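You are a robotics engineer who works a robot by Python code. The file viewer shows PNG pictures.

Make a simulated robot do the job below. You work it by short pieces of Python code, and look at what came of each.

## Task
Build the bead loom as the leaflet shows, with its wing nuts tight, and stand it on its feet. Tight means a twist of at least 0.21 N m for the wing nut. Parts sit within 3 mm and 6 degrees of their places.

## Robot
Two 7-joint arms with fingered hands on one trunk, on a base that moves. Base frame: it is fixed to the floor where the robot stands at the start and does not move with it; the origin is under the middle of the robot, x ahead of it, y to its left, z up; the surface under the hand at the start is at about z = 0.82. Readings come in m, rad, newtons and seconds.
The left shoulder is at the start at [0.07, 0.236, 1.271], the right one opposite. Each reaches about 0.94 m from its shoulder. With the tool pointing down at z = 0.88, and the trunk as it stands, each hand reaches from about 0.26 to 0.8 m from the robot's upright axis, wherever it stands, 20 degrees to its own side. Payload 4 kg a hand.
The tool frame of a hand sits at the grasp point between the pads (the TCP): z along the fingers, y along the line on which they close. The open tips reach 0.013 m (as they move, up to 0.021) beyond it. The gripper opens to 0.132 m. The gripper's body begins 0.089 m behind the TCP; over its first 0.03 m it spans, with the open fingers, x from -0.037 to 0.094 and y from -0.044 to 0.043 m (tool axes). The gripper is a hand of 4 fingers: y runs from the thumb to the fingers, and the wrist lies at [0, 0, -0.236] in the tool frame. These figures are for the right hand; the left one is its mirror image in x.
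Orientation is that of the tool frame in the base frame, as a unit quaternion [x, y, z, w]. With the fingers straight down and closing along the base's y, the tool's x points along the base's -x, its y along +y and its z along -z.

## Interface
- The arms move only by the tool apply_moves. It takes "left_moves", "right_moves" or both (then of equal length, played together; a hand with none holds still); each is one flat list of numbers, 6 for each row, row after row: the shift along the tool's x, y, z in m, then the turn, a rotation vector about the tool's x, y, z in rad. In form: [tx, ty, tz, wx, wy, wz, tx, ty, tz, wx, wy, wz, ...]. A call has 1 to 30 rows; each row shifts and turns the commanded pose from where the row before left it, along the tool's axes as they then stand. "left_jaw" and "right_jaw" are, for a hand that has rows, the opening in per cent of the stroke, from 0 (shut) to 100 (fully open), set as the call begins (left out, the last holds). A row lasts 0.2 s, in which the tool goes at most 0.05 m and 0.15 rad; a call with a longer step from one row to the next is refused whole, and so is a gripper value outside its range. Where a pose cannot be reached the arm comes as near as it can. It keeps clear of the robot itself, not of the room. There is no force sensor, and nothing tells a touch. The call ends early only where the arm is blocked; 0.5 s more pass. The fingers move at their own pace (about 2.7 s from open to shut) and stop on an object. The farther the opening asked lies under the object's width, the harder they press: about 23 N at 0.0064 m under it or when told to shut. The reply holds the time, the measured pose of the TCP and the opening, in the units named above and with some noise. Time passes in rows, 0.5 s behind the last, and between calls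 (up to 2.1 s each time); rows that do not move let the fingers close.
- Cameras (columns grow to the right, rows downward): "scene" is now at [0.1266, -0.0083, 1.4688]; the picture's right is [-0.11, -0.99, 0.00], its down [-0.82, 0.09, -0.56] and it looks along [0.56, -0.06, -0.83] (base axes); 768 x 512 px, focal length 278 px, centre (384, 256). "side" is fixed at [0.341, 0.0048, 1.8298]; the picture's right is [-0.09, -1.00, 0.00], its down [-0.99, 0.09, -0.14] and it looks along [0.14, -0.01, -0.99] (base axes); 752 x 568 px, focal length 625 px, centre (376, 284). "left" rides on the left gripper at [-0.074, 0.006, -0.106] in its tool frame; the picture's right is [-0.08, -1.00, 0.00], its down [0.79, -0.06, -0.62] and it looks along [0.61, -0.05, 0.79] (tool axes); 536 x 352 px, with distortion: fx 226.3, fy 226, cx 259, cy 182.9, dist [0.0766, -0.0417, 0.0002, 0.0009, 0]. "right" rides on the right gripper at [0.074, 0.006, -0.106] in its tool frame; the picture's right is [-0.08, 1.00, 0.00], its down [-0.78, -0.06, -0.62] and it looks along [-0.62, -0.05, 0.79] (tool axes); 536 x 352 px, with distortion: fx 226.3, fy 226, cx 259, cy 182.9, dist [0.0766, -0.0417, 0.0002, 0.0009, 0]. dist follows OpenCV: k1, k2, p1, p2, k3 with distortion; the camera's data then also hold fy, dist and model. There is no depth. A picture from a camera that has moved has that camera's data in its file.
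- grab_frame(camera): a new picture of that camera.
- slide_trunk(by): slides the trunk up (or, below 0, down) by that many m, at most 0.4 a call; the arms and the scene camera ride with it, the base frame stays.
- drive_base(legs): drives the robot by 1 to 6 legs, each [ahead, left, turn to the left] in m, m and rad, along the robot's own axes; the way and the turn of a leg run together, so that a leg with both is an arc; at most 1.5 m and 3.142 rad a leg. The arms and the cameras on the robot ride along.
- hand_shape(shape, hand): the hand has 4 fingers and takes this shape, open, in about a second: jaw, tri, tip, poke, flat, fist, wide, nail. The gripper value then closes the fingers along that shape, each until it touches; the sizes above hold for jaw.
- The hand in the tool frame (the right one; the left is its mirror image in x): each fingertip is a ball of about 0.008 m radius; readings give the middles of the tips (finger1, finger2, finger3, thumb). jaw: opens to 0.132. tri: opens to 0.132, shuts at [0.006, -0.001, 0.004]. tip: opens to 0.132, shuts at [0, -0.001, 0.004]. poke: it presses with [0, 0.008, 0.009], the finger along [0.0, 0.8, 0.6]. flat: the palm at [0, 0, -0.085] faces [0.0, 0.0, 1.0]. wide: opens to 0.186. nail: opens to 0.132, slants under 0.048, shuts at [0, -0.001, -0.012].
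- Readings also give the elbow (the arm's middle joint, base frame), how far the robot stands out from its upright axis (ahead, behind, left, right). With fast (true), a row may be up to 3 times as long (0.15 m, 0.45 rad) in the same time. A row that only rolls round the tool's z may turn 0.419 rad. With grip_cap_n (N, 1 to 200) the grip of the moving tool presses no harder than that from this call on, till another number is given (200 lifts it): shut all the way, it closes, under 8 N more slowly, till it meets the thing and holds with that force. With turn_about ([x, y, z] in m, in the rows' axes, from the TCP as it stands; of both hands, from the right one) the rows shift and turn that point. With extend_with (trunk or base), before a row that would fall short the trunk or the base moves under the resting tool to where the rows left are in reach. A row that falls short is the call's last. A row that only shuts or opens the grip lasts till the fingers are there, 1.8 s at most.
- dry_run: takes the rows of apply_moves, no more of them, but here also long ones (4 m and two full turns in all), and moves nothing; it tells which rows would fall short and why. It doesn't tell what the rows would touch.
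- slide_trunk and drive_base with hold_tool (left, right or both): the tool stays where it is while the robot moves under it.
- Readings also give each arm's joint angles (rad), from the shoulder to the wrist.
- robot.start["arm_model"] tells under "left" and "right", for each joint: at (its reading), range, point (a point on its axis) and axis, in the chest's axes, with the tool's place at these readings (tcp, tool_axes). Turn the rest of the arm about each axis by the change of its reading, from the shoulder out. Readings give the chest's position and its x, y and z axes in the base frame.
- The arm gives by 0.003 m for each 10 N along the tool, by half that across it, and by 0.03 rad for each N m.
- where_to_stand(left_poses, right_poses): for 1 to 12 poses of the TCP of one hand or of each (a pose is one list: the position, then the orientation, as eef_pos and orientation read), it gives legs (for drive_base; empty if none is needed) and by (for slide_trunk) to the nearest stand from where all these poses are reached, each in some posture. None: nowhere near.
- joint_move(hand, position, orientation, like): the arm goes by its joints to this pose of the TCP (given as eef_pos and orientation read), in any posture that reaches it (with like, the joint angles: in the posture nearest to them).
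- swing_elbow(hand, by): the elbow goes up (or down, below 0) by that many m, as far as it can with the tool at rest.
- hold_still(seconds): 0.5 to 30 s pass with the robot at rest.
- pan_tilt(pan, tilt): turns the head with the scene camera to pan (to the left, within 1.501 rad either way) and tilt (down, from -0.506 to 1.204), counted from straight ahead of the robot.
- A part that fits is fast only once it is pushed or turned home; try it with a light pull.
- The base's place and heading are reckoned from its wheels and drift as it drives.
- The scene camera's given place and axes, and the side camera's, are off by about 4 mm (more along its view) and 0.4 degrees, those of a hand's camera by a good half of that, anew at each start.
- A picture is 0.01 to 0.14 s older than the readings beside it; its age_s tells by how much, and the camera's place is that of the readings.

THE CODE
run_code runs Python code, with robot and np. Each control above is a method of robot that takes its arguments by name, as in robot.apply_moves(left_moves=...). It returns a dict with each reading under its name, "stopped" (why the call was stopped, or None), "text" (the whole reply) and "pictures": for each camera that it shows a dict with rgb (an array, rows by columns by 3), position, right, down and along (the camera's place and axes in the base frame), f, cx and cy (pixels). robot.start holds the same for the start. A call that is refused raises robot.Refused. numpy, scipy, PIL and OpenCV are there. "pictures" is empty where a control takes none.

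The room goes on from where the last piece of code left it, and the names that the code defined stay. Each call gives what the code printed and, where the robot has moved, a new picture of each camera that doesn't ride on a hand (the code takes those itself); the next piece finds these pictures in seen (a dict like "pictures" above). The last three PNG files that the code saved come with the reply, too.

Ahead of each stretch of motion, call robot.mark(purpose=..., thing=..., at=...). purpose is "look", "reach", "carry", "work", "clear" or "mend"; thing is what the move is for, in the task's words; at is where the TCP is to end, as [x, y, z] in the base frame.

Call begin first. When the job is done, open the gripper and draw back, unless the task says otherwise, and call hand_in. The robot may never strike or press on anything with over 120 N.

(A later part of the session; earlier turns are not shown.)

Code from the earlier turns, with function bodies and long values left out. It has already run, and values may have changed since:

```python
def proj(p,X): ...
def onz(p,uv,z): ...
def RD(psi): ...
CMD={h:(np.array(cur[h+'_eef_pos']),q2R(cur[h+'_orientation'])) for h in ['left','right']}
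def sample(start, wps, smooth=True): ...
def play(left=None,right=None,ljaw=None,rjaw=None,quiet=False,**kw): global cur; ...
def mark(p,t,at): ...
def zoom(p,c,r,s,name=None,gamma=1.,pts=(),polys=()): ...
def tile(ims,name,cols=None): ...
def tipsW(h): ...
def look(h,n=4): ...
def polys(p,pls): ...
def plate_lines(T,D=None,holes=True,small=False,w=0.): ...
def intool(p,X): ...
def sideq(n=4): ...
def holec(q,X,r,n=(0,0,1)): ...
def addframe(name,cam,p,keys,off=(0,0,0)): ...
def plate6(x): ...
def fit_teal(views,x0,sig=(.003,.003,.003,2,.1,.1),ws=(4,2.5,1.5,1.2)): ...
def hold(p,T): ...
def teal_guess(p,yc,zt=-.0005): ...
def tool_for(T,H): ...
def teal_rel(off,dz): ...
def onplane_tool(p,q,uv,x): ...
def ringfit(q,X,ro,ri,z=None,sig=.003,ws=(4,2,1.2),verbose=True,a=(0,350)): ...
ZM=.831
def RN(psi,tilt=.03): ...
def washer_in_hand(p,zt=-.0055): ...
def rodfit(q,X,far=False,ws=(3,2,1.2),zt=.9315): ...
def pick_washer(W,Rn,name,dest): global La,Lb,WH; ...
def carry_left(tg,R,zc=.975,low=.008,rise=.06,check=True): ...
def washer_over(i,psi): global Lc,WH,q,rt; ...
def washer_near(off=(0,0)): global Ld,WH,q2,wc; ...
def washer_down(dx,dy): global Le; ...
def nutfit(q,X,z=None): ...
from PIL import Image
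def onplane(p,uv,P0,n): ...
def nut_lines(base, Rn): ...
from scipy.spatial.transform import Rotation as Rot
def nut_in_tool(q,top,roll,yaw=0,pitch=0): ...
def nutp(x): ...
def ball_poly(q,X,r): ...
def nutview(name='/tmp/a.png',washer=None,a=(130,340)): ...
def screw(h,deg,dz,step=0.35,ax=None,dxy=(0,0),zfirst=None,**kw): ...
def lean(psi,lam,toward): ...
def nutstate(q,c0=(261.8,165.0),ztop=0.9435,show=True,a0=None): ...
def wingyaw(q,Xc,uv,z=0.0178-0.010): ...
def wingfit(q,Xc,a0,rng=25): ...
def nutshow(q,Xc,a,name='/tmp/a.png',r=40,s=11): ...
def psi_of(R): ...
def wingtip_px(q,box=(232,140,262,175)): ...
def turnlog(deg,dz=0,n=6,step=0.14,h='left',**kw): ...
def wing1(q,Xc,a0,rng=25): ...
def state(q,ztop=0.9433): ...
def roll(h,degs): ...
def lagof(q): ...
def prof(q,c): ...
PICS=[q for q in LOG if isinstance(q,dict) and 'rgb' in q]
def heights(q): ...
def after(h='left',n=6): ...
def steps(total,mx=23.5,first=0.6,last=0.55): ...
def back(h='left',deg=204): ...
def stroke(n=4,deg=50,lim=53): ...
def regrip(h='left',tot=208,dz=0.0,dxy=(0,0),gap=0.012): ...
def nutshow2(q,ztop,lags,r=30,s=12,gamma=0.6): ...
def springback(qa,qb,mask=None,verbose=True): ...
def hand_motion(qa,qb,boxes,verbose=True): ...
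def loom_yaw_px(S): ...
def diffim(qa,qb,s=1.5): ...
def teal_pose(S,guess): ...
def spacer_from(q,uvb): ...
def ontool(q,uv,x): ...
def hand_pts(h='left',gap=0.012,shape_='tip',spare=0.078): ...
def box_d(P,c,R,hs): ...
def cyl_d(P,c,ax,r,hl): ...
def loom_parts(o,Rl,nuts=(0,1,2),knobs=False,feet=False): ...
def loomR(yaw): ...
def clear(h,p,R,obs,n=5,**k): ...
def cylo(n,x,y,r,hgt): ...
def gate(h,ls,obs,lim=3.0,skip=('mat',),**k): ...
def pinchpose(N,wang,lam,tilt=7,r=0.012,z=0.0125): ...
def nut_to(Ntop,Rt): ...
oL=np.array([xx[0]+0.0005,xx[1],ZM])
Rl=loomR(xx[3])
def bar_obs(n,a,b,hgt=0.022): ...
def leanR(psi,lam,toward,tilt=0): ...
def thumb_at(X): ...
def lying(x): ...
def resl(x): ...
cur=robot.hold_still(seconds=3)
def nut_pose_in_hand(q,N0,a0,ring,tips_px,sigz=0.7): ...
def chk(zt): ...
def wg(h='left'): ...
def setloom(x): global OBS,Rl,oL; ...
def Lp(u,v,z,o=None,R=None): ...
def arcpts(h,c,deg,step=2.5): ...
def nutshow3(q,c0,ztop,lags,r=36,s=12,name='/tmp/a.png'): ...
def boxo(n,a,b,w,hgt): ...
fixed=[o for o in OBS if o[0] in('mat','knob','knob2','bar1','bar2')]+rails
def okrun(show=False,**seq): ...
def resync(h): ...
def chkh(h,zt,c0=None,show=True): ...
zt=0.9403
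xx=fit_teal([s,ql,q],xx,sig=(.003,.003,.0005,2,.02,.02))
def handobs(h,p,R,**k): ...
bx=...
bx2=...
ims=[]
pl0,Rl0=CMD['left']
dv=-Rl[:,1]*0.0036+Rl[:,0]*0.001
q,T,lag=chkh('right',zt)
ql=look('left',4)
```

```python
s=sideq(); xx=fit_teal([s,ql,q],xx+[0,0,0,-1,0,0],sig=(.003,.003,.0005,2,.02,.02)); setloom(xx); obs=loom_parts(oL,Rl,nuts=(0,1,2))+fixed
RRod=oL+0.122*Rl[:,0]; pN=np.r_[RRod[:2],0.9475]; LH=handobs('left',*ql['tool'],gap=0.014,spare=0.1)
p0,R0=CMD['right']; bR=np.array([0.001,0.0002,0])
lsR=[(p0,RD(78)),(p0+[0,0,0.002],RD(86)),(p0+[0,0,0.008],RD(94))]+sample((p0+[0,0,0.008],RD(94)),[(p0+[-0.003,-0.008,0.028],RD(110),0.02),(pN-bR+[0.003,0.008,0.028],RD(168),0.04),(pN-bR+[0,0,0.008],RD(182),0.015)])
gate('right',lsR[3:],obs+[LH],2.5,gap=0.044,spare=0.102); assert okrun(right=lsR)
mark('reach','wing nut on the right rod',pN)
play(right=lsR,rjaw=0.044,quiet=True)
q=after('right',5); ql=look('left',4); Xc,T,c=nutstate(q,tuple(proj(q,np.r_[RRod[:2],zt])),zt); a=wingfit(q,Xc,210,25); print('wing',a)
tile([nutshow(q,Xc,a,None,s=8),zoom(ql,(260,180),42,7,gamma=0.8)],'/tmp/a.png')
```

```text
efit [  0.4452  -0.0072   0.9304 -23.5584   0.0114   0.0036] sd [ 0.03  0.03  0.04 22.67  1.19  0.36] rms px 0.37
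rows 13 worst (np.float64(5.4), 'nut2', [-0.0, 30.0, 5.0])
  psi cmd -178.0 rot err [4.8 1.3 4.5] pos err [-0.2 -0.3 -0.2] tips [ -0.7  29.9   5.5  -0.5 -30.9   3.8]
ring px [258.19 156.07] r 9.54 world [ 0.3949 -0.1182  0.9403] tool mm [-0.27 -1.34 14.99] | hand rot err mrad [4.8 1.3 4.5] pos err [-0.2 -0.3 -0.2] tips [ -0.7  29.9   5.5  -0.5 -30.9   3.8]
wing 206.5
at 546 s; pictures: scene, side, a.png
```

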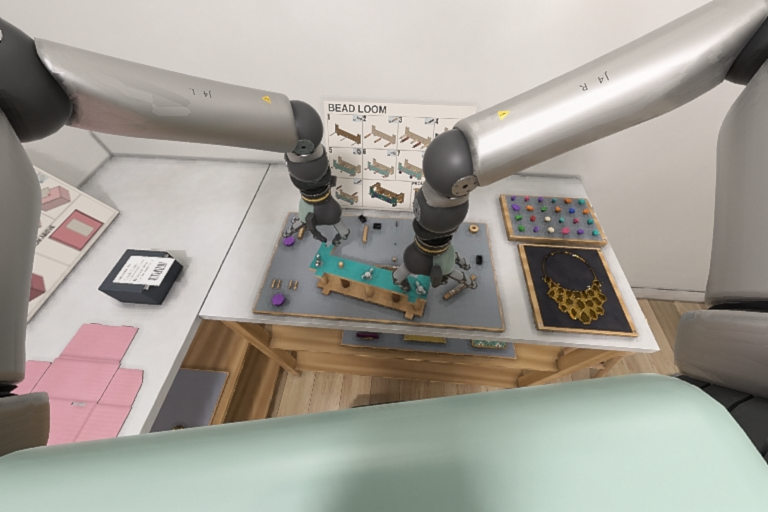

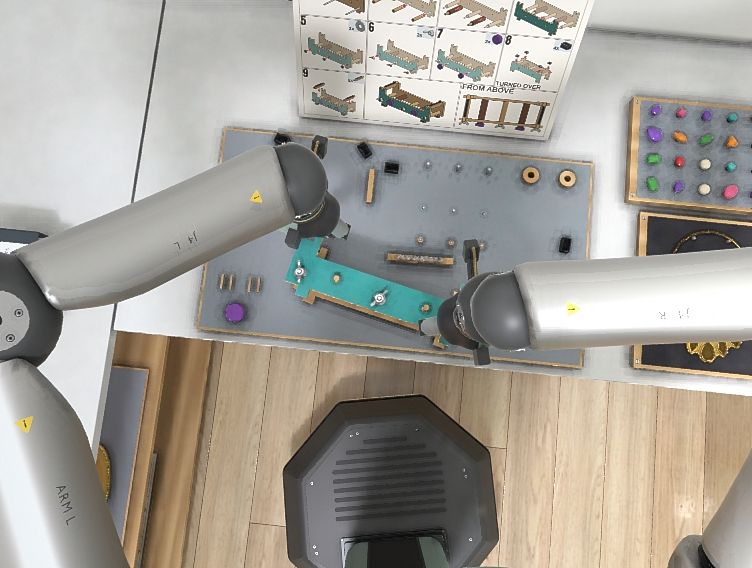

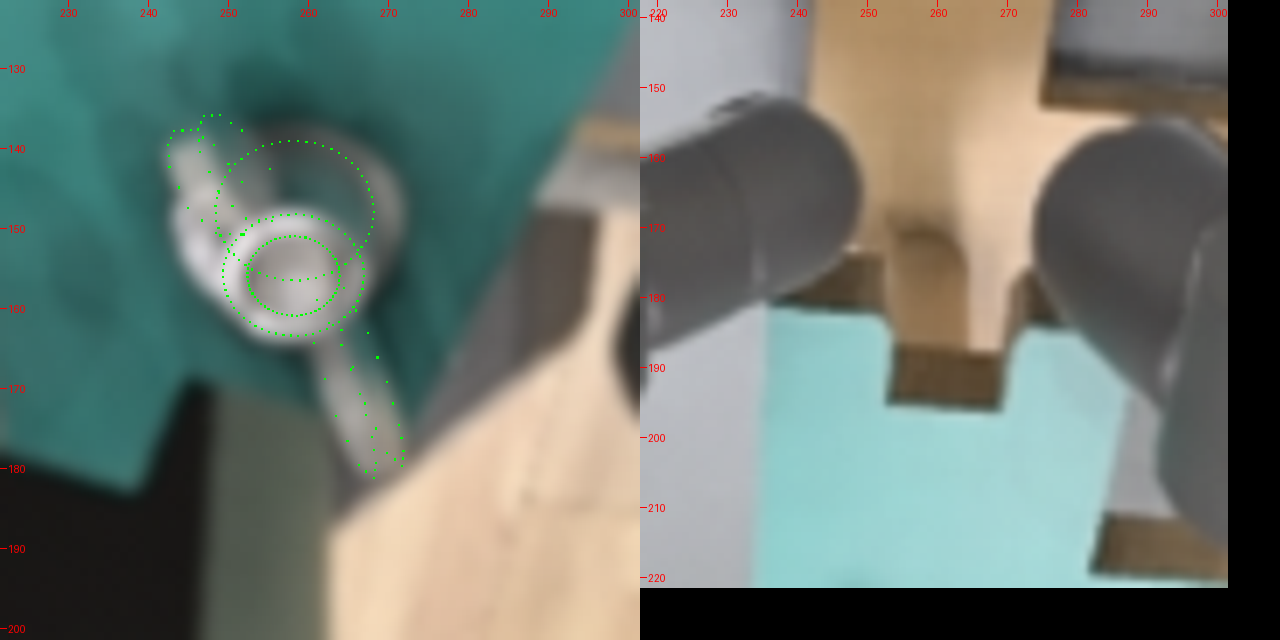

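```python
mark('work','wing nut on the right rod: tighten',CMD['right'][0])
d=q['tool'][1]@np.array([0.0006,-0.0008,0]); p0,R0=CMD['right']; p1=np.r_[p0[:2]+d[:2],0.9476]
play(right=[(p0*0.4+p1*0.6,RD(180)),(p1,RD(177))],rjaw=0.013,quiet=True)
ims=[]; pl0,Rl0=CMD['left']; dv=-Rl[:,1]*0.0008
play(right=roll('right',[-7,-10,-8,-6,-5,-4]),left=[(pl0,Rl0)]*3+[(pl0+dv*0.5,Rl0),(pl0+dv,Rl0)],quiet=True); q,T,lag=chkh('right',zt); ims[-1]=nutshow3(q,(259.7,164.2),zt,[56,66],s=9,name=None); print('gauge',wg('right'))
ql=look('left',4); ims.append(zoom(ql,(260,180),42,7,gamma=0.8))
tile(ims,'/tmp/a.png')
```

```text
psi cmd -223.0 rot err [-0.5  0.2  4.4] pos err [-0.7 -0.6  0.1] tips [  0.7  14.4   6.   -0.1 -16.2   4.6]
  nut [ 0.3954 -0.1177  0.9403] px [258.8 163.5] tool [-0.9 -1.   7.4] psi -222.7 wing -178.2 lag 44.5 gap 13.8 0.0116
gauge 5.8
at 549 s; pictures: scene, side, a.png
```

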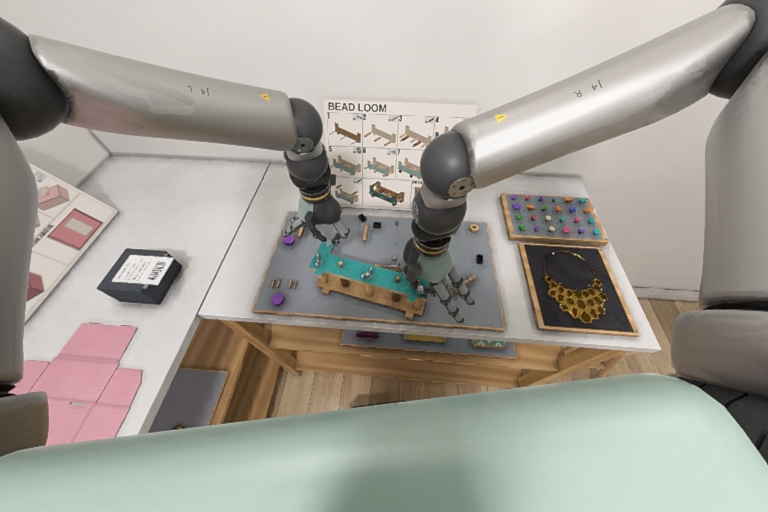

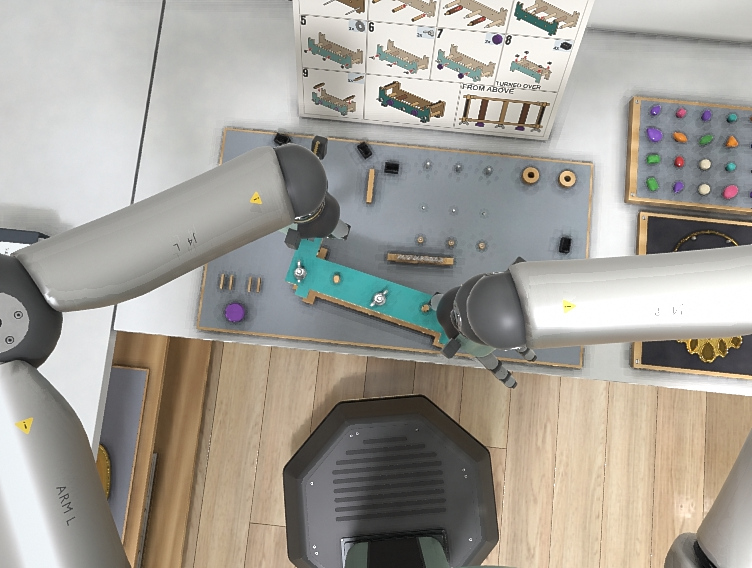

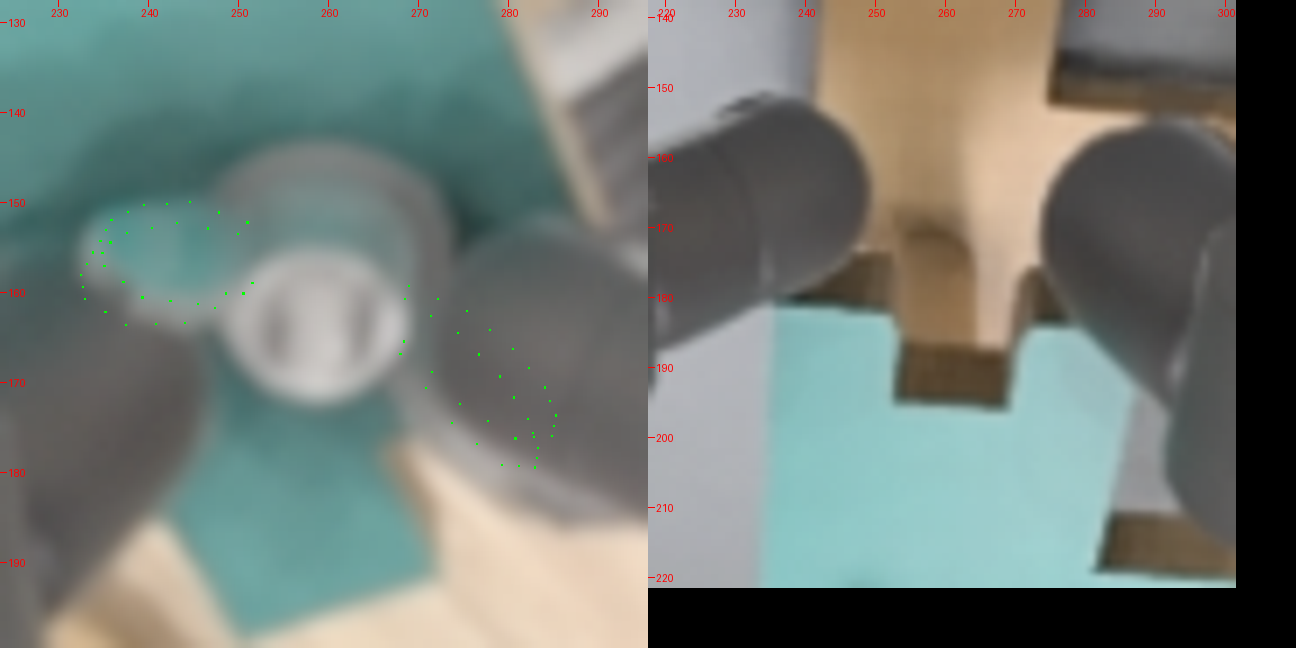

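```python
ims=[]
play(right=roll('right',[-5,-6,-6,-6,-4]),quiet=True); qa,T,lag=chkh('right',zt); ims[-1]=nutshow3(qa,(259.7,164.2),zt,[56,66],s=8,name=None); print('gauge',wg('right'),cur['right_joint angles'])
qa=look('right',8); qla=look('left',8)
play(right=[CMD['right']]*2,rjaw=0.044,quiet=True); qb=after('right',8); qlb=look('left',8); print('gauge',wg('right'),cur['right_joint angles'])
Xc,T,c=nutstate(qb,(259,163.5),zt); a=wingfit(qb,Xc,166,25); print('wing',a); ims.append(nutshow(qb,Xc,a,None,s=7))
tile(ims,'/tmp/a.png'); Image.fromarray(qb['rgb']).resize((1072,704)).save('/tmp/b.png')
```

```text
psi cmd -250.0 rot err [2.3 0.8 4.9] pos err [-0.9 -0.5  0.7] tips [  0.7  14.4   6.   -0.1 -16.2   4.6]
  nut [ 0.3961 -0.1178  0.9403] px [258.2 162.8] tool [-0.7 -1.3  8. ] psi -249.7 wing -193.7 lag 56.0 gap 13.8 0.0112
gauge 4.7 [1.963, 0.499, -2.051, 2.246, -1.138, 0.094, -0.241]
  psi cmd -250.0 rot err [2.  2.4 2.9] pos err [-0.8 -0.8  0.8] tips [ -0.2  30.2   6.6  -0.2 -31.9   3.7]
gauge 3.6 [1.963, 0.501, -2.051, 2.244, -1.138, 0.096, -0.241]
ring px [258.35 162.93] r 9.85 world [ 0.3961 -0.1179  0.9403] tool mm [-0.87 -1.28  8.08] | hand rot err mrad [2.  2.4 2.9] pos err [-0.8 -0.8  0.8] tips [ -0.2  30.2   6.6  -0.2 -31.9   3.7]
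wing 167.0
at 552 s; pictures: scene, side, a.png, b.png
```

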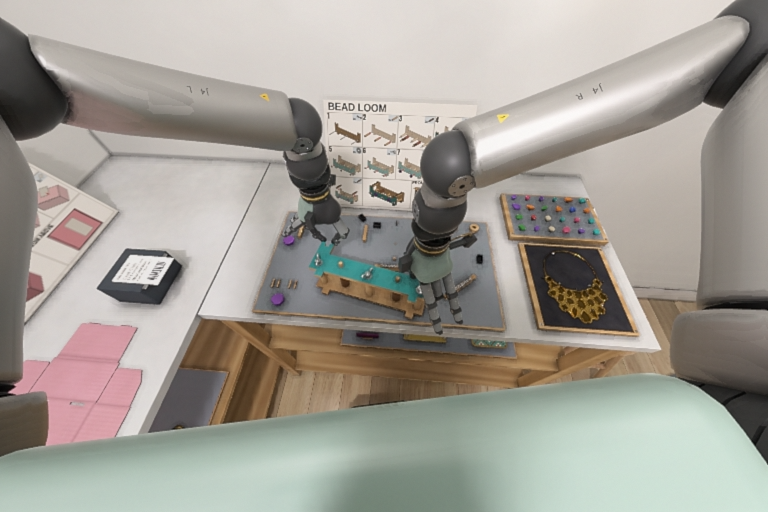

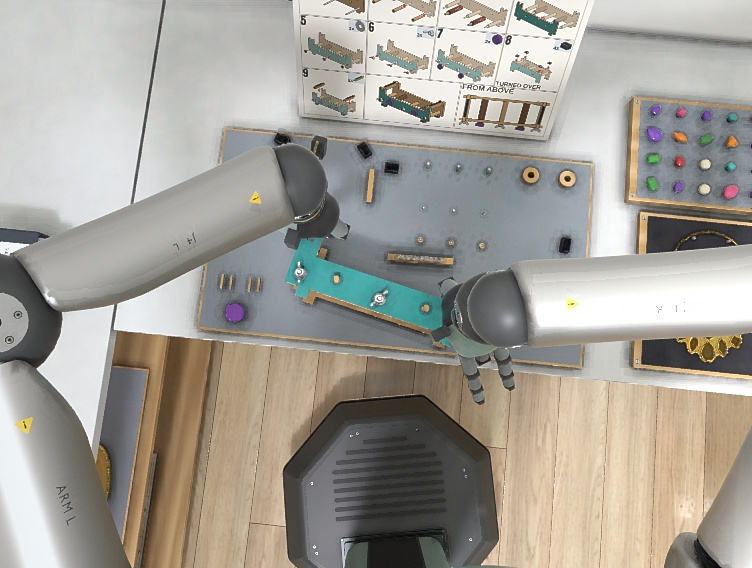

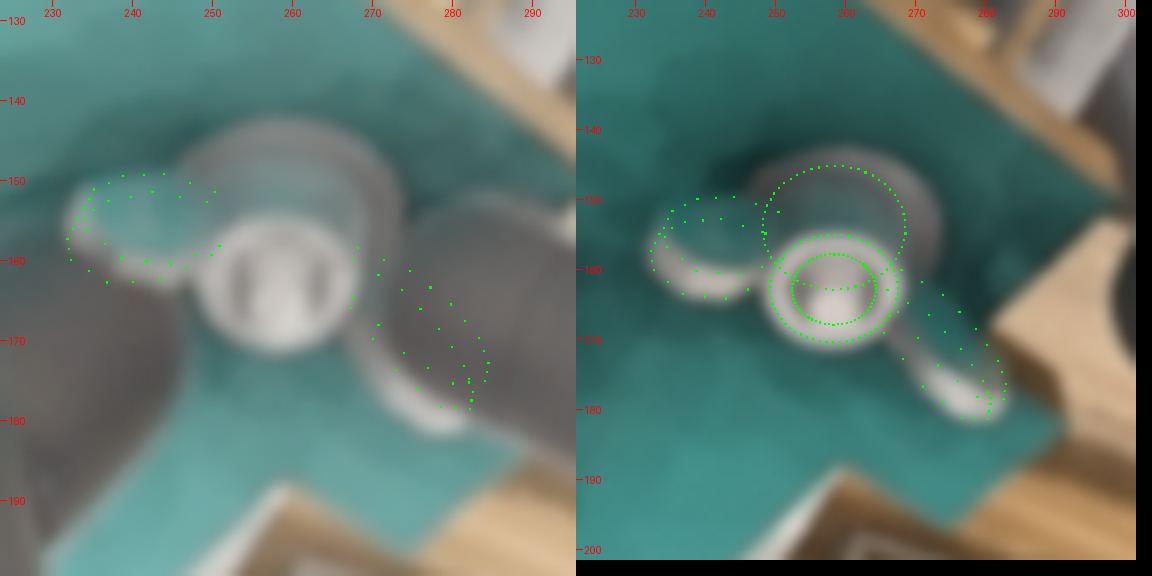

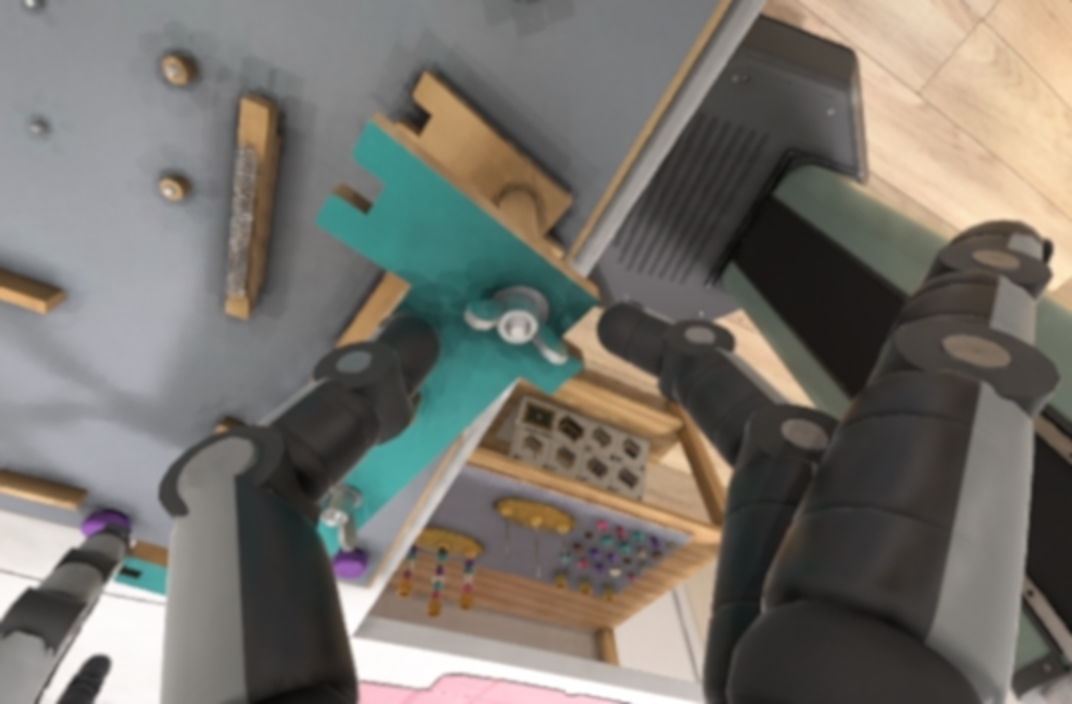

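```python
bx3=[(5,25,105,110,0.838),(108,42,145,165,0.846),(0,128,40,160,0.842),(0,230,45,258,0.842),(345,10,440,90,0.12),(440,0,534,100,0.0),(250,195,330,250,0.45),(198,245,345,312,0.5),(175,332,345,351,0.83)]
hand_motion(qa,qb,bx3)
print(np.abs(qla['rgb'].astype(float)-qlb['rgb']).mean())
tile([zoom(p,(260,180),42,7,gamma=0.8) for p in (qla,qlb)],'/tmp/a.png')
```

```text
n 176 shift mm [ 0.12 -0.39  0.13] turn mrad [-0.02  1.2  -2.5 ] sd [0.08 0.05 0.1  0.12 0.14 0.13] med res 0.098
0.7388589721845319
at 552 s; pictures: a.png
```

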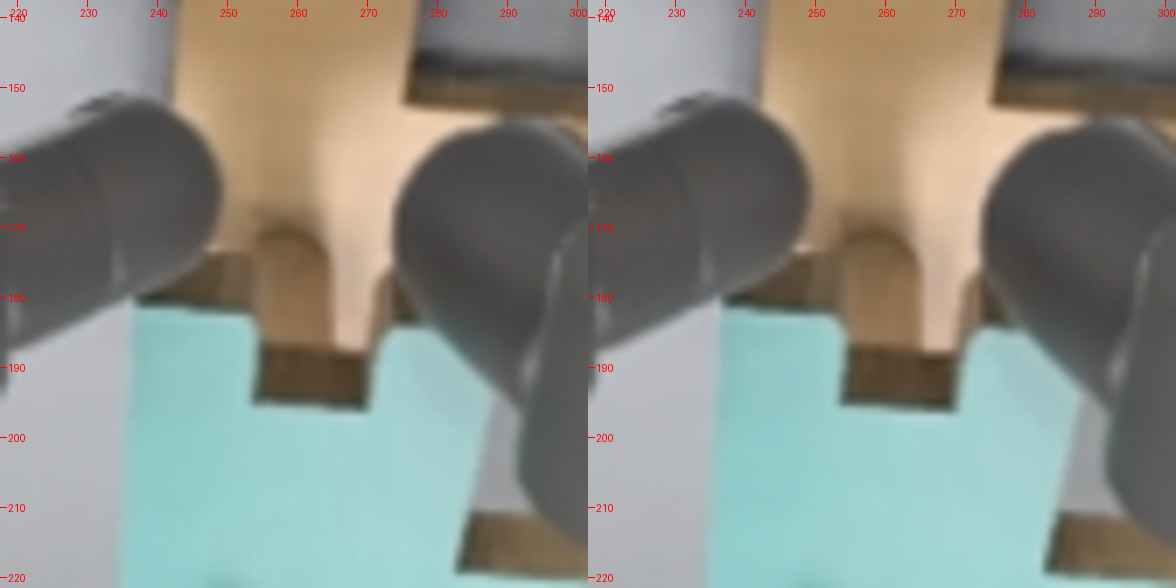

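```python
p0,R0=CMD['right']; d=qb['tool'][1]@np.array([0.0001,-0.0008,0]); p1=np.r_[p0[:2]+d[:2],0.9470]
play(right=[(p0,RD(117)),(p1,RD(125)),(p1,RD(131))],rjaw=0.013,quiet=True)
ims=[]
def tstep(degs):
    play(right=roll('right',degs),quiet=True); q,T,lag=chkh('right',zt); ims[-1]=nutshow3(q,(259.2,163.6),zt,[56,66],s=7,name=None)
    ye=Rot.from_matrix(q['tool'][1]@q['cmd'][1].T).as_rotvec()[2]*1e3; print('   gauge',wg('right'),round(ye,1))
    g=q['rgb'][155:159,235:239].astype(float).mean((0,1)); return q,ye,g,T
q,ye,g,T=tstep([-8,-11,-9,-6,-4]); print(g)
if g[1]>88 and ye<12 and np.hypot(T[0]+0.001,T[1]+0.0005)<0.0016: q,ye,g,T=tstep([-6,-8,-7,-5,-4]); print(g)
ql=look('left',4); ims.append(zoom(ql,(260,180),36,7,gamma=0.8))
tile(ims,'/tmp/a.png')
```

```text
psi cmd -267.0 rot err [ 0.2 -3.5  7.2] pos err [-0.4 -0.7  0.8] tips [ -0.1  14.6   5.8   0.6 -16.    4.2]
  nut [ 0.3962 -0.1177  0.9403] px [260.9 163.9] tool [-1.3  0.2  7.5] psi -266.6 wing -211.6 lag 55.0 gap 13.8 0.0131
   gauge 8.5 7.2
[66.125  91.4375 88.875 ]
  psi cmd 63.0 rot err [-2.   0.6 11. ] pos err [-0.7 -0.8  0.6] tips [ -0.1  14.6   5.8  -1.  -15.8   4.1]
  nut [ 0.3964 -0.1179  0.9403] px [261.  163.8] tool [-1.1  0.3  7.3] psi 63.6 wing 120.1 lag 56.5 gap 13.6 0.013
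   gauge 10.4 11.0
[ 81.125 103.     97.5  ]
at 555 s; pictures: scene, side, a.png
```

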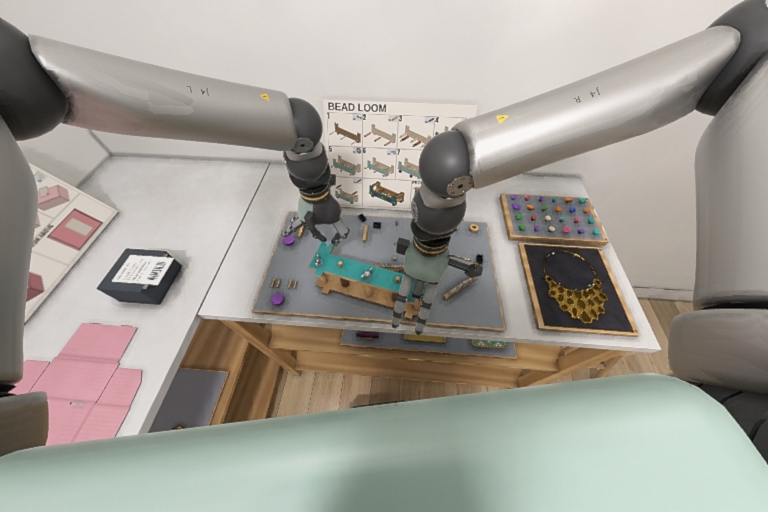

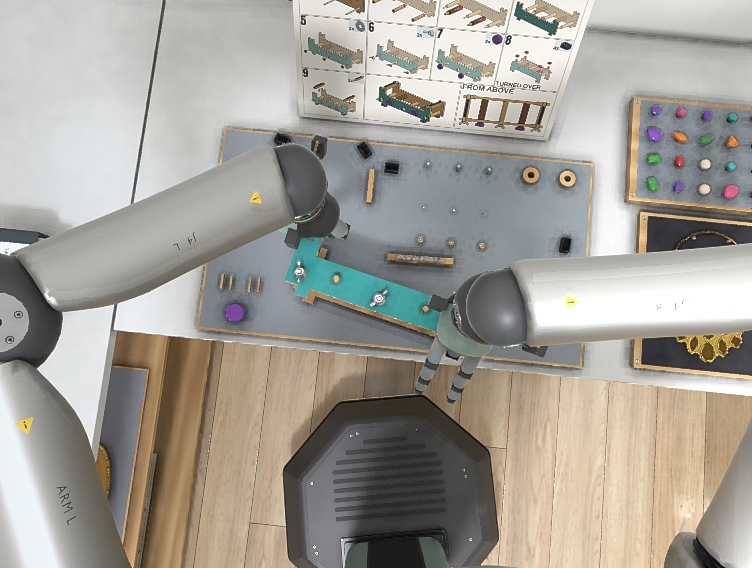

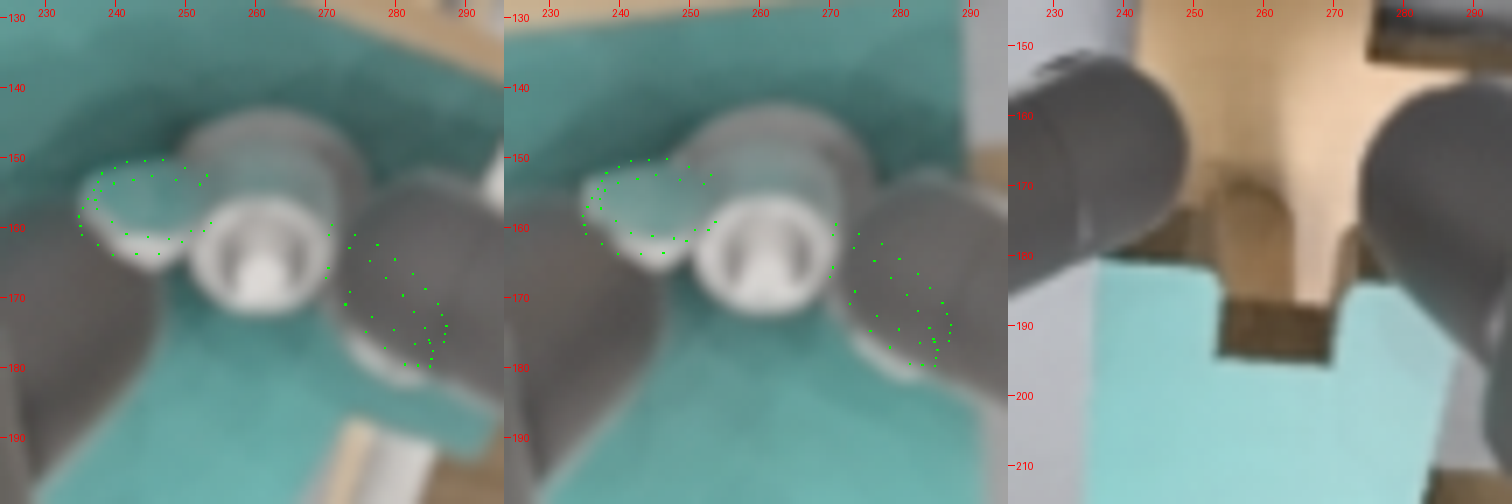

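```python
ims=[]
q,ye,g,T=tstep([-7,-9,-9,-6,-5]); print(g)
if g[1]>88 and ye<14 and np.hypot(T[0]+0.001,T[1]+0.0005)<0.0018: q,ye,g,T=tstep([-6,-8,-7,-5,-4]); print(g)
ql=look('left',4); ims.append(zoom(ql,(260,180),36,7,gamma=0.8))
tile(ims,'/tmp/a.png')
```

```text
psi cmd 27.0 rot err [2.7 2.4 3.3] pos err [-0.4 -0.   0.2] tips [  0.2  14.    4.7  -0.1 -17.7   4.3]
  nut [ 0.3969 -0.1175  0.9403] px [261.3 163.8] tool [-0.8  0.5  6.9] psi 27.2 wing 49.2 lag 22.0 gap 14.9 0.0126
   gauge 3.2 3.3
[82.4375 72.6875 58.9375]
at 557 s; pictures: scene, side, a.png
```

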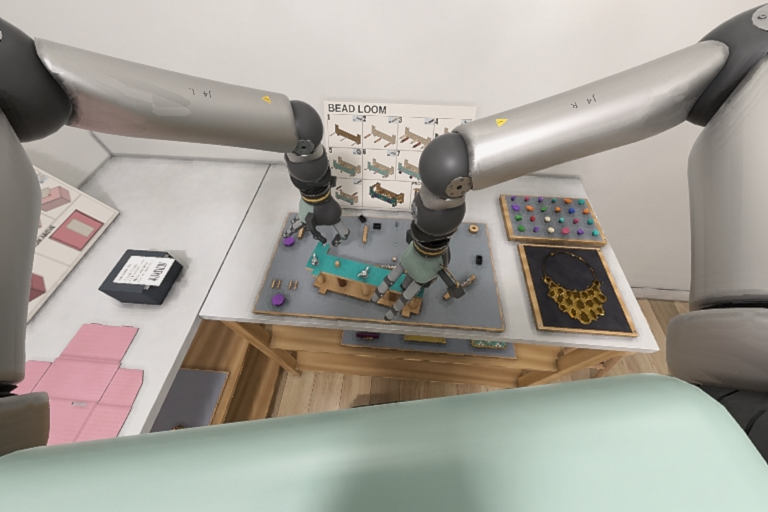

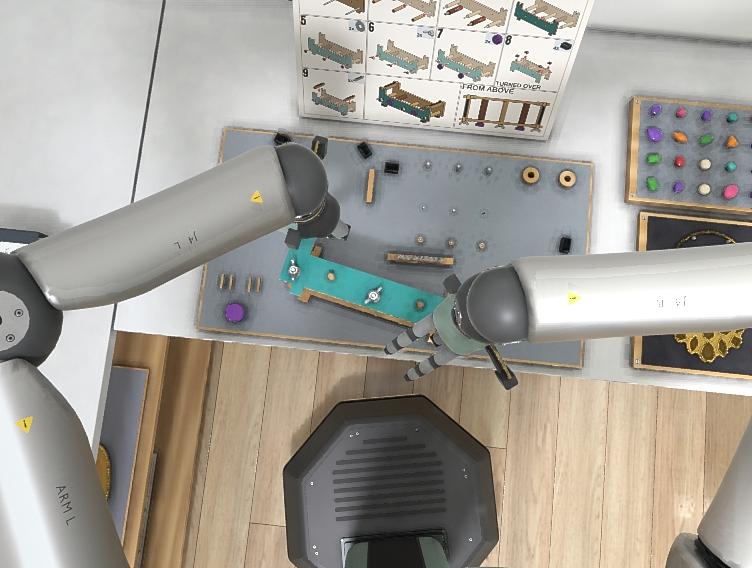

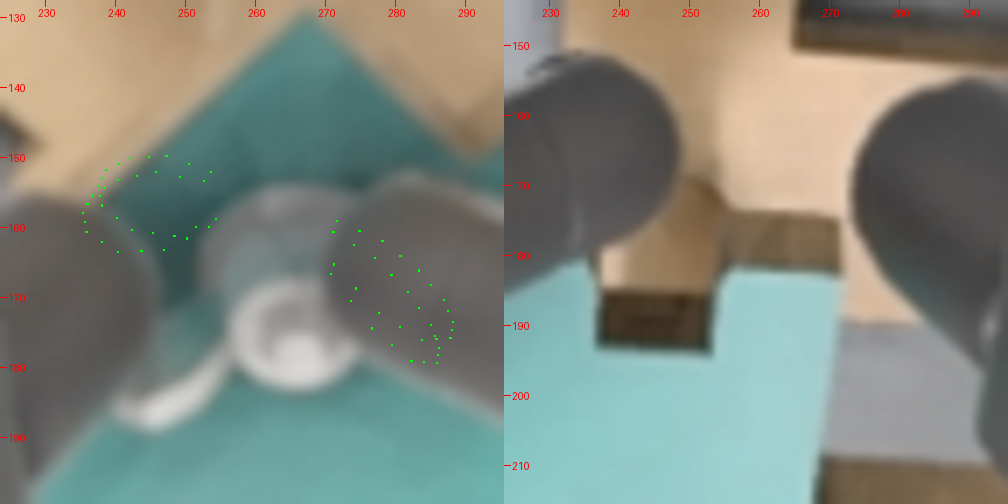

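```python
s=sideq(); ql=look('left',5); q=look('right',5)
x0=xx.copy(); x0[:2]-=Rl[:2,0]*0.009
xx=fit_teal([s,ql,q],x0,sig=(.003,.003,.0005,2,.02,.02)); setloom(xx); obs=loom_parts(oL,Rl,nuts=(0,1,2))+fixed
xl=fit_teal([ql],xx,sig=(.003,.003,.0005,2,.02,.02))
tile([zoom(ql,(260,190),64,5,gamma=0.8,polys=polys(ql,plate_lines(plate6(xl),small=True))),zoom(s,(380,290),110,3,polys=polys(s,plate_lines(plate6(xx),small=True)))],'/tmp/a.png')
ol,Rll=np.r_[xl[:2],ZM],loomR(xl[3])
pG=Lp(-123.75,42,0.9303,ol,Rll); RG=RN(xl[3],np.radians(2)); pG=pG+RG[:,1]*0.0018
print('left tool in plate frame',(Rll.T@(ql['tool'][0]-ol)*1e3).round(1),'target',(Rll.T@(pG-ol)*1e3).round(1))
print(clear('left',pG,RG,obs,4,gap=0.046,spare=0.1))
LH=handobs('left',pG,RG,gap=0.032,spare=0.095)
for ps in (120,100,80,60,40,20,0,-20,-40):
    print(ps,clear('right',np.r_[oL[:2],0.9475],RD(ps),[LH],1,gap=0.044,spare=0.102),clear('right',np.r_[oL[:2],0.9475],RD(ps),[LH],1,gap=0.014,spare=0.102))
```

```text
efit [  0.449    0.0007   0.9294 -22.5997   0.0119  -0.0026] sd [ 0.06  0.05  0.06 31.51  1.65  0.61] rms px 0.38
efit [  0.4478   0.0009   0.9284 -22.8073  -0.0002   0.0008] sd [ 0.12  0.05  0.1  53.32  1.83  0.73] rms px 0.26
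left tool in plate frame [-115.6   68.9   97.8] target [-125.5   42.    99.4]
[(np.float64(1.7), 'teal', [0.0, -35.0, -4.0]), (np.float64(6.4), 'teal post', [0.0, -33.0, 4.0]), (np.float64(21.0), 'pin', [0.0, -43.0, -23.0]), (np.float64(21.5), 'roller', [0.0, -34.0, 0.0])]
120 [(np.float64(6.8), 'left hand', [-0.0, -57.0, -47.0])] [(np.float64(12.9), 'left hand', [-0.0, -48.0, -43.0])]
100 [(np.float64(19.5), 'left hand', [-0.0, -54.0, -42.0])] [(np.float64(22.3), 'left hand', [-0.0, -48.0, -43.0])]
80 [(np.float64(17.1), 'left hand', [-60.0, -12.0, -124.0])] [(np.float64(17.1), 'left hand', [-60.0, -12.0, -124.0])]
60 [(np.float64(13.0), 'left hand', [-60.0, -12.0, -150.0])] [(np.float64(13.0), 'left hand', [-60.0, -12.0, -150.0])]
40 [(np.float64(13.1), 'left hand', [-60.0, 12.0, -150.0])] [(np.float64(13.1), 'left hand', [-60.0, 12.0, -150.0])]
20 [(np.float64(18.0), 'left hand', [-60.0, 12.0, -150.0])] [(np.float64(18.0), 'left hand', [-60.0, 12.0, -150.0])]
0 [(np.float64(8.3), 'left hand', [-23.0, 59.0, -63.0])] [(np.float64(8.3), 'left hand', [-23.0, 59.0, -63.0])]
-20 [(np.float64(-1.5), 'left hand', [-23.0, 76.0, -46.0])] [(np.float64(-1.5), 'left hand', [-23.0, 76.0, -46.0])]
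-40 [(np.float64(-15.5), 'left hand', [-23.0, 84.0, -38.0])] [(np.float64(-15.5), 'left hand', [-23.0, 84.0, -38.0])]
at 557 s; pictures: a.png
```

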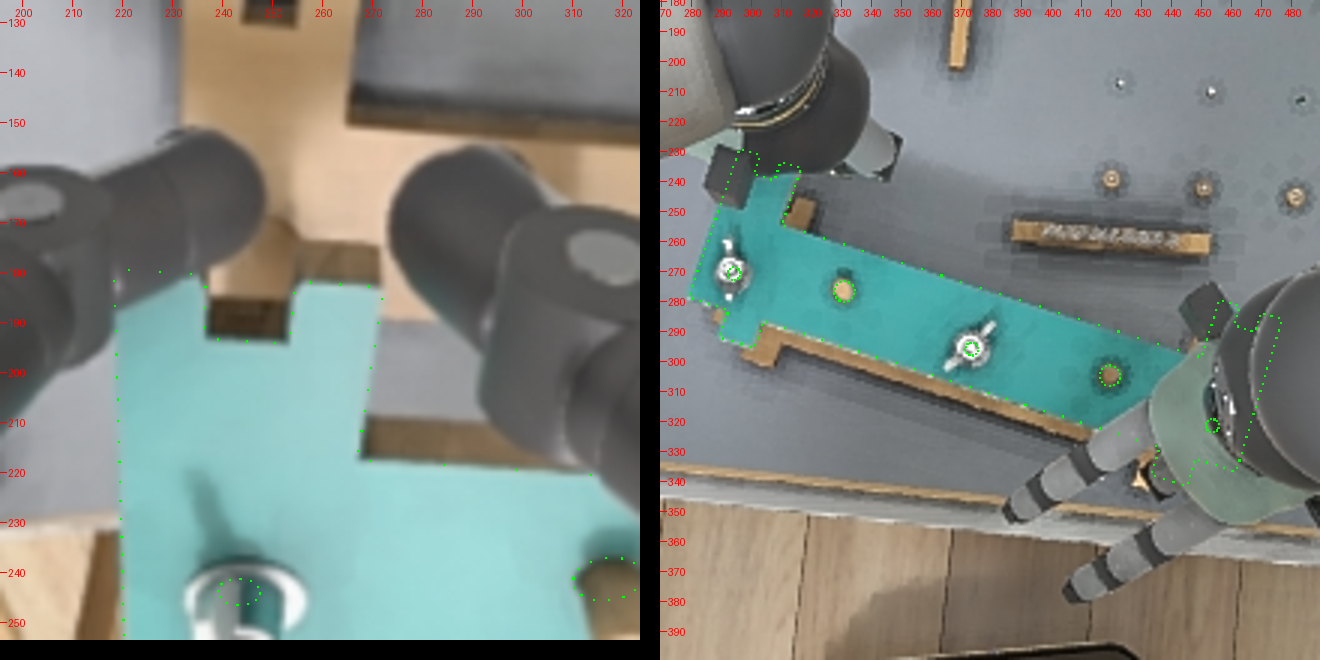

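```python
mark('mend','hold the loom by its left post for the wing nuts',pG)
pl0,Rl0=CMD['left']; cur_p=Rll.T@(ql['tool'][0]-ol)*1e3
dU=(-125.5-cur_p[0])*1e-3; dV=(47-cur_p[1])*1e-3
Rg=RD(xl[3])
a_=pl0+Rll[:,1]*0.004+Rll[:,0]*dU
lsL=[(pl0+Rll[:,1]*0.003,Rl0),(pl0+Rll[:,1]*0.004+Rll[:,0]*dU*0.5,Rg),(a_,Rg),(a_,Rg),(a_+Rll[:,1]*(dV-0.004)*0.45,Rg),(a_+Rll[:,1]*(dV-0.004)*0.85,Rg),(a_+Rll[:,1]*(dV-0.004),Rg)]
p0,R0=CMD['right']; Xn=onz(q,(266.2,175.3),zt); Tn=intool(q,Xn); d=q['tool'][1]@np.r_[Tn[:2]-[-0.00095,-0.0005],0]; d[2]=0; print(Xn,d); p1=p0+d
lsR=[(p0,R0),(p0+[0,0,0.002],R0),(p0+d*0.4+[0,0,0.006],RD(34)),(p0+d*0.8+[0,0,0.007],RD(42)),(p1+[0,0,0.007],RD(50)),(p1+[0,0,0.007],RD(70)),(p1+[0,0,0.007],RD(86))]
assert okrun(left=lsL,right=lsR)
play(left=lsL,right=lsR,ljaw=0.046,rjaw=0.046,quiet=True)
ql=look('left',4); xl2=fit_teal([ql],xl,sig=(.003,.003,.0005,2,.02,.02)); print('left tool in plate frame',(loomR(xl2[3]).T@(ql['tool'][0]-np.r_[xl2[:2],ZM])*1e3).round(1))
zoom(ql,(260,170),70,6,'/tmp/a.png',gamma=0.8)
```

```text
[ 0.4036 -0.1113  0.9403] [0.0061 0.007  0.    ]
efit [  0.4476   0.0009   0.9293 -22.7776  -0.0029  -0.0011] sd [ 0.1   0.05  0.09 45.6   1.94  0.84] rms px 0.25
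left tool in plate frame [-126.7   48.3   98.2]
at 559 s; pictures: scene, side, a.png
```

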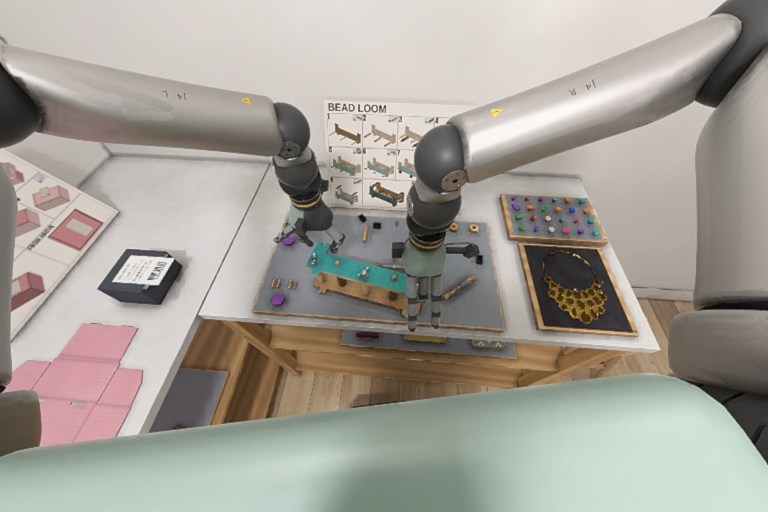

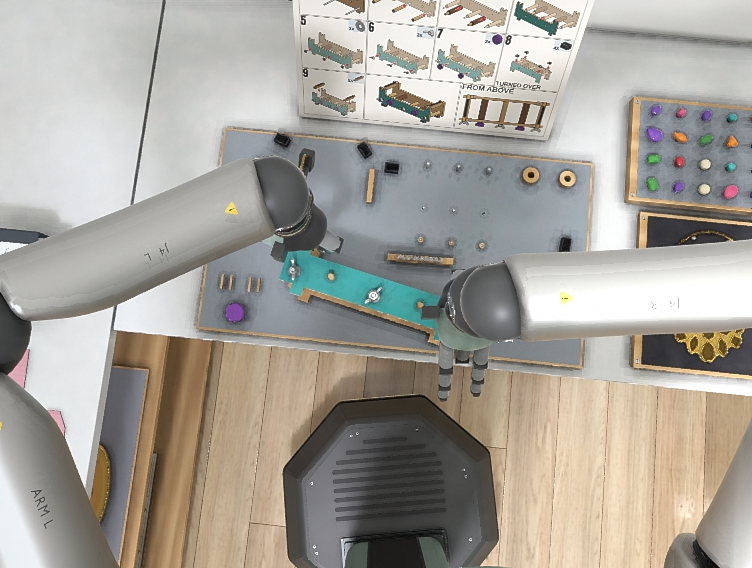

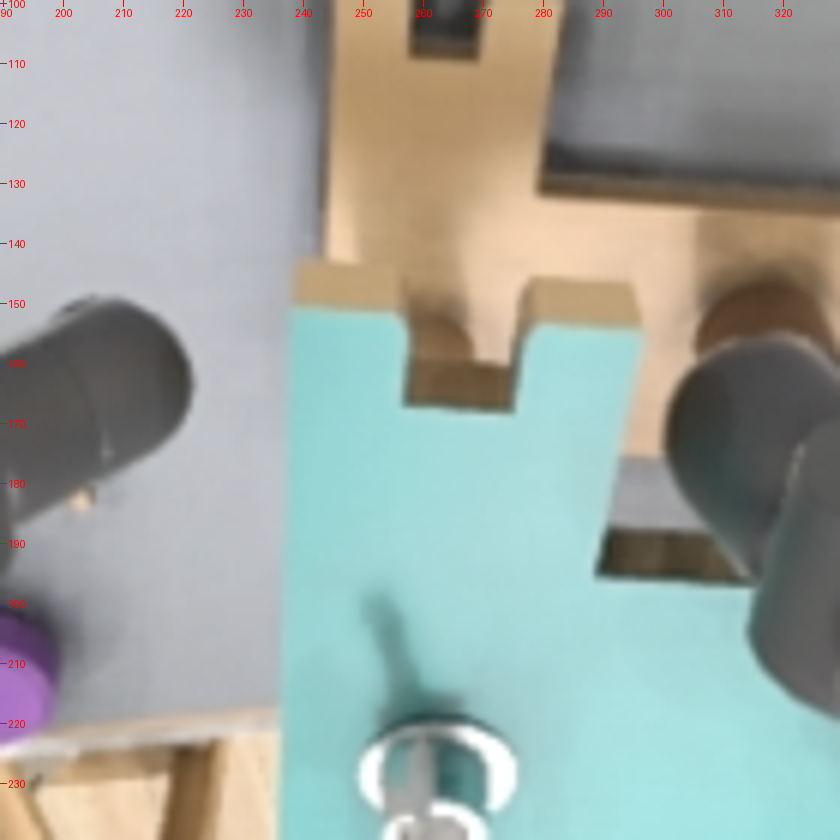

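```python
pl0,Rl0=CMD['left']; pl1=pl0+Rll[:,0]*0.0024+[0,0,-0.0003]
play(left=[(pl1,Rl0),(pl1,Rl0)],ljaw=0.0,grip_cap_n=14,quiet=True)
ql=look('left',4); print(cur['left_opening'],ql['tips'][[1,3]])
q=after('right',5); Xc,T,c=nutstate(q,(259.5,157),zt); a=wingfit(q,Xc,120,25); print('wing',a)
tile([nutshow(q,Xc,a,None,s=8),zoom(ql,(260,170),64,5,gamma=0.8)],'/tmp/a.png')
```

```text
0.0226 [[ 0.0012  0.022   0.0057]
 [ 0.0004 -0.0232  0.0045]]
  psi cmd 86.0 rot err [ 1.  -1.4  0.5] pos err [-0.7 -0.4  0.6] tips [  0.   31.6   4.9   0.2 -33.    5. ]
ring px [259.57 157.6 ] r 9.58 world [ 0.4029 -0.1107  0.9403] tool mm [-1.03 -0.53 14.31] | hand rot err mrad [ 1.  -1.4  0.5] pos err [-0.7 -0.4  0.6] tips [  0.   31.6   4.9   0.2 -33.    5. ]
wing 125.0
at 560 s; pictures: scene, side, a.png
```

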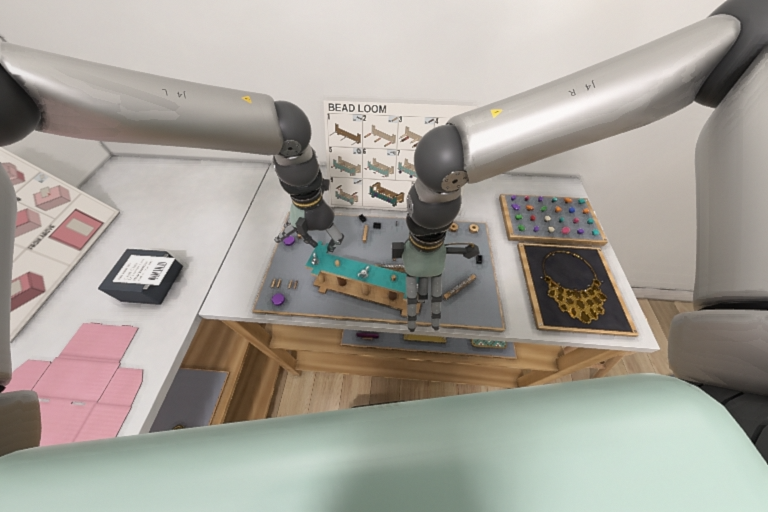

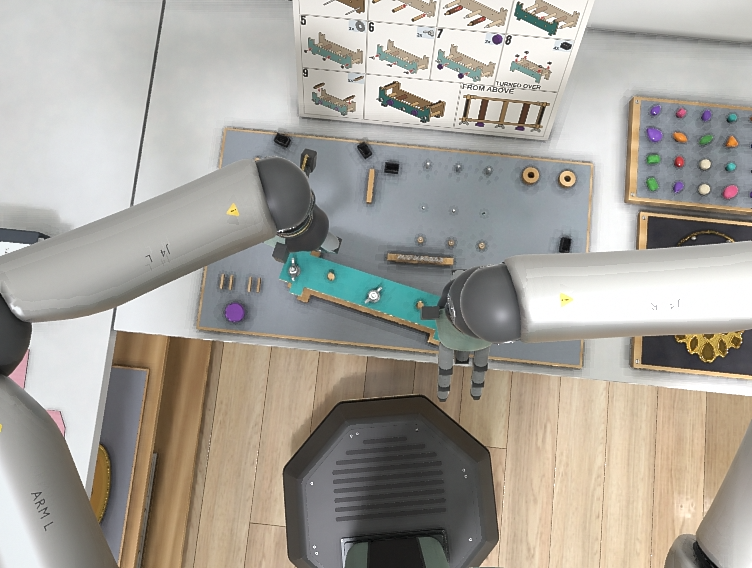

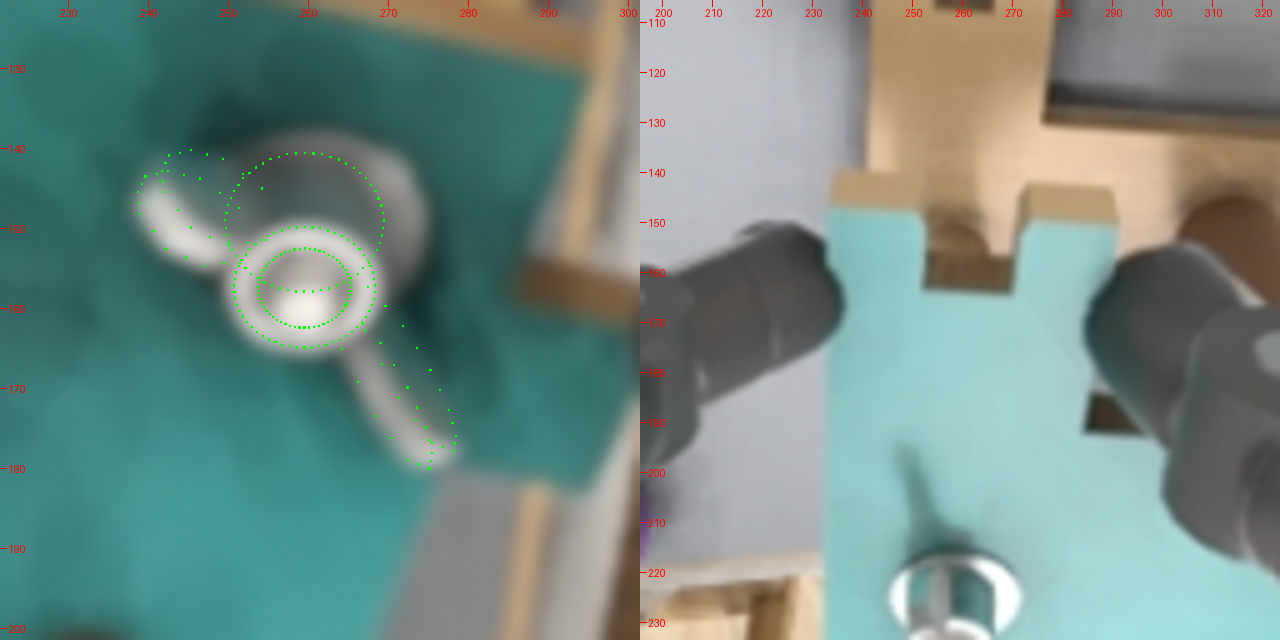

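```python
mark('work','wing nut on the right rod: tighten',CMD['right'][0])
p0,R0=CMD['right']; p1=np.r_[p0[:2],0.9466]
play(right=[(p0*0.4+p1*0.6,RD(90)),(p1,RD(92))],rjaw=0.013,quiet=True)
ims=[]
q,ye,g,T=tstep([-7,-10,-8,-6,-5,-4]); print(g)
ql=look('left',4); ims.append(zoom(ql,(260,170),36,7,gamma=0.8))
tile(ims,'/tmp/a.png')
```

```text
psi cmd 52.0 rot err [-2.4  0.8  1.8] pos err [-0.  -2.3  1. ] tips [ -0.5  15.4   5.5   0.2 -19.2   4.5]
  nut [ 0.4047 -0.1139  0.9403] px [257.8 163.8] tool [-0.9 -1.6  7.3] psi 52.1 wing 117.6 lag 65.5 gap 17.8 0.0153
   gauge 3.6 1.8
[26.75   45.4375 43.0625]
at 564 s; pictures: scene, side, a.png
```

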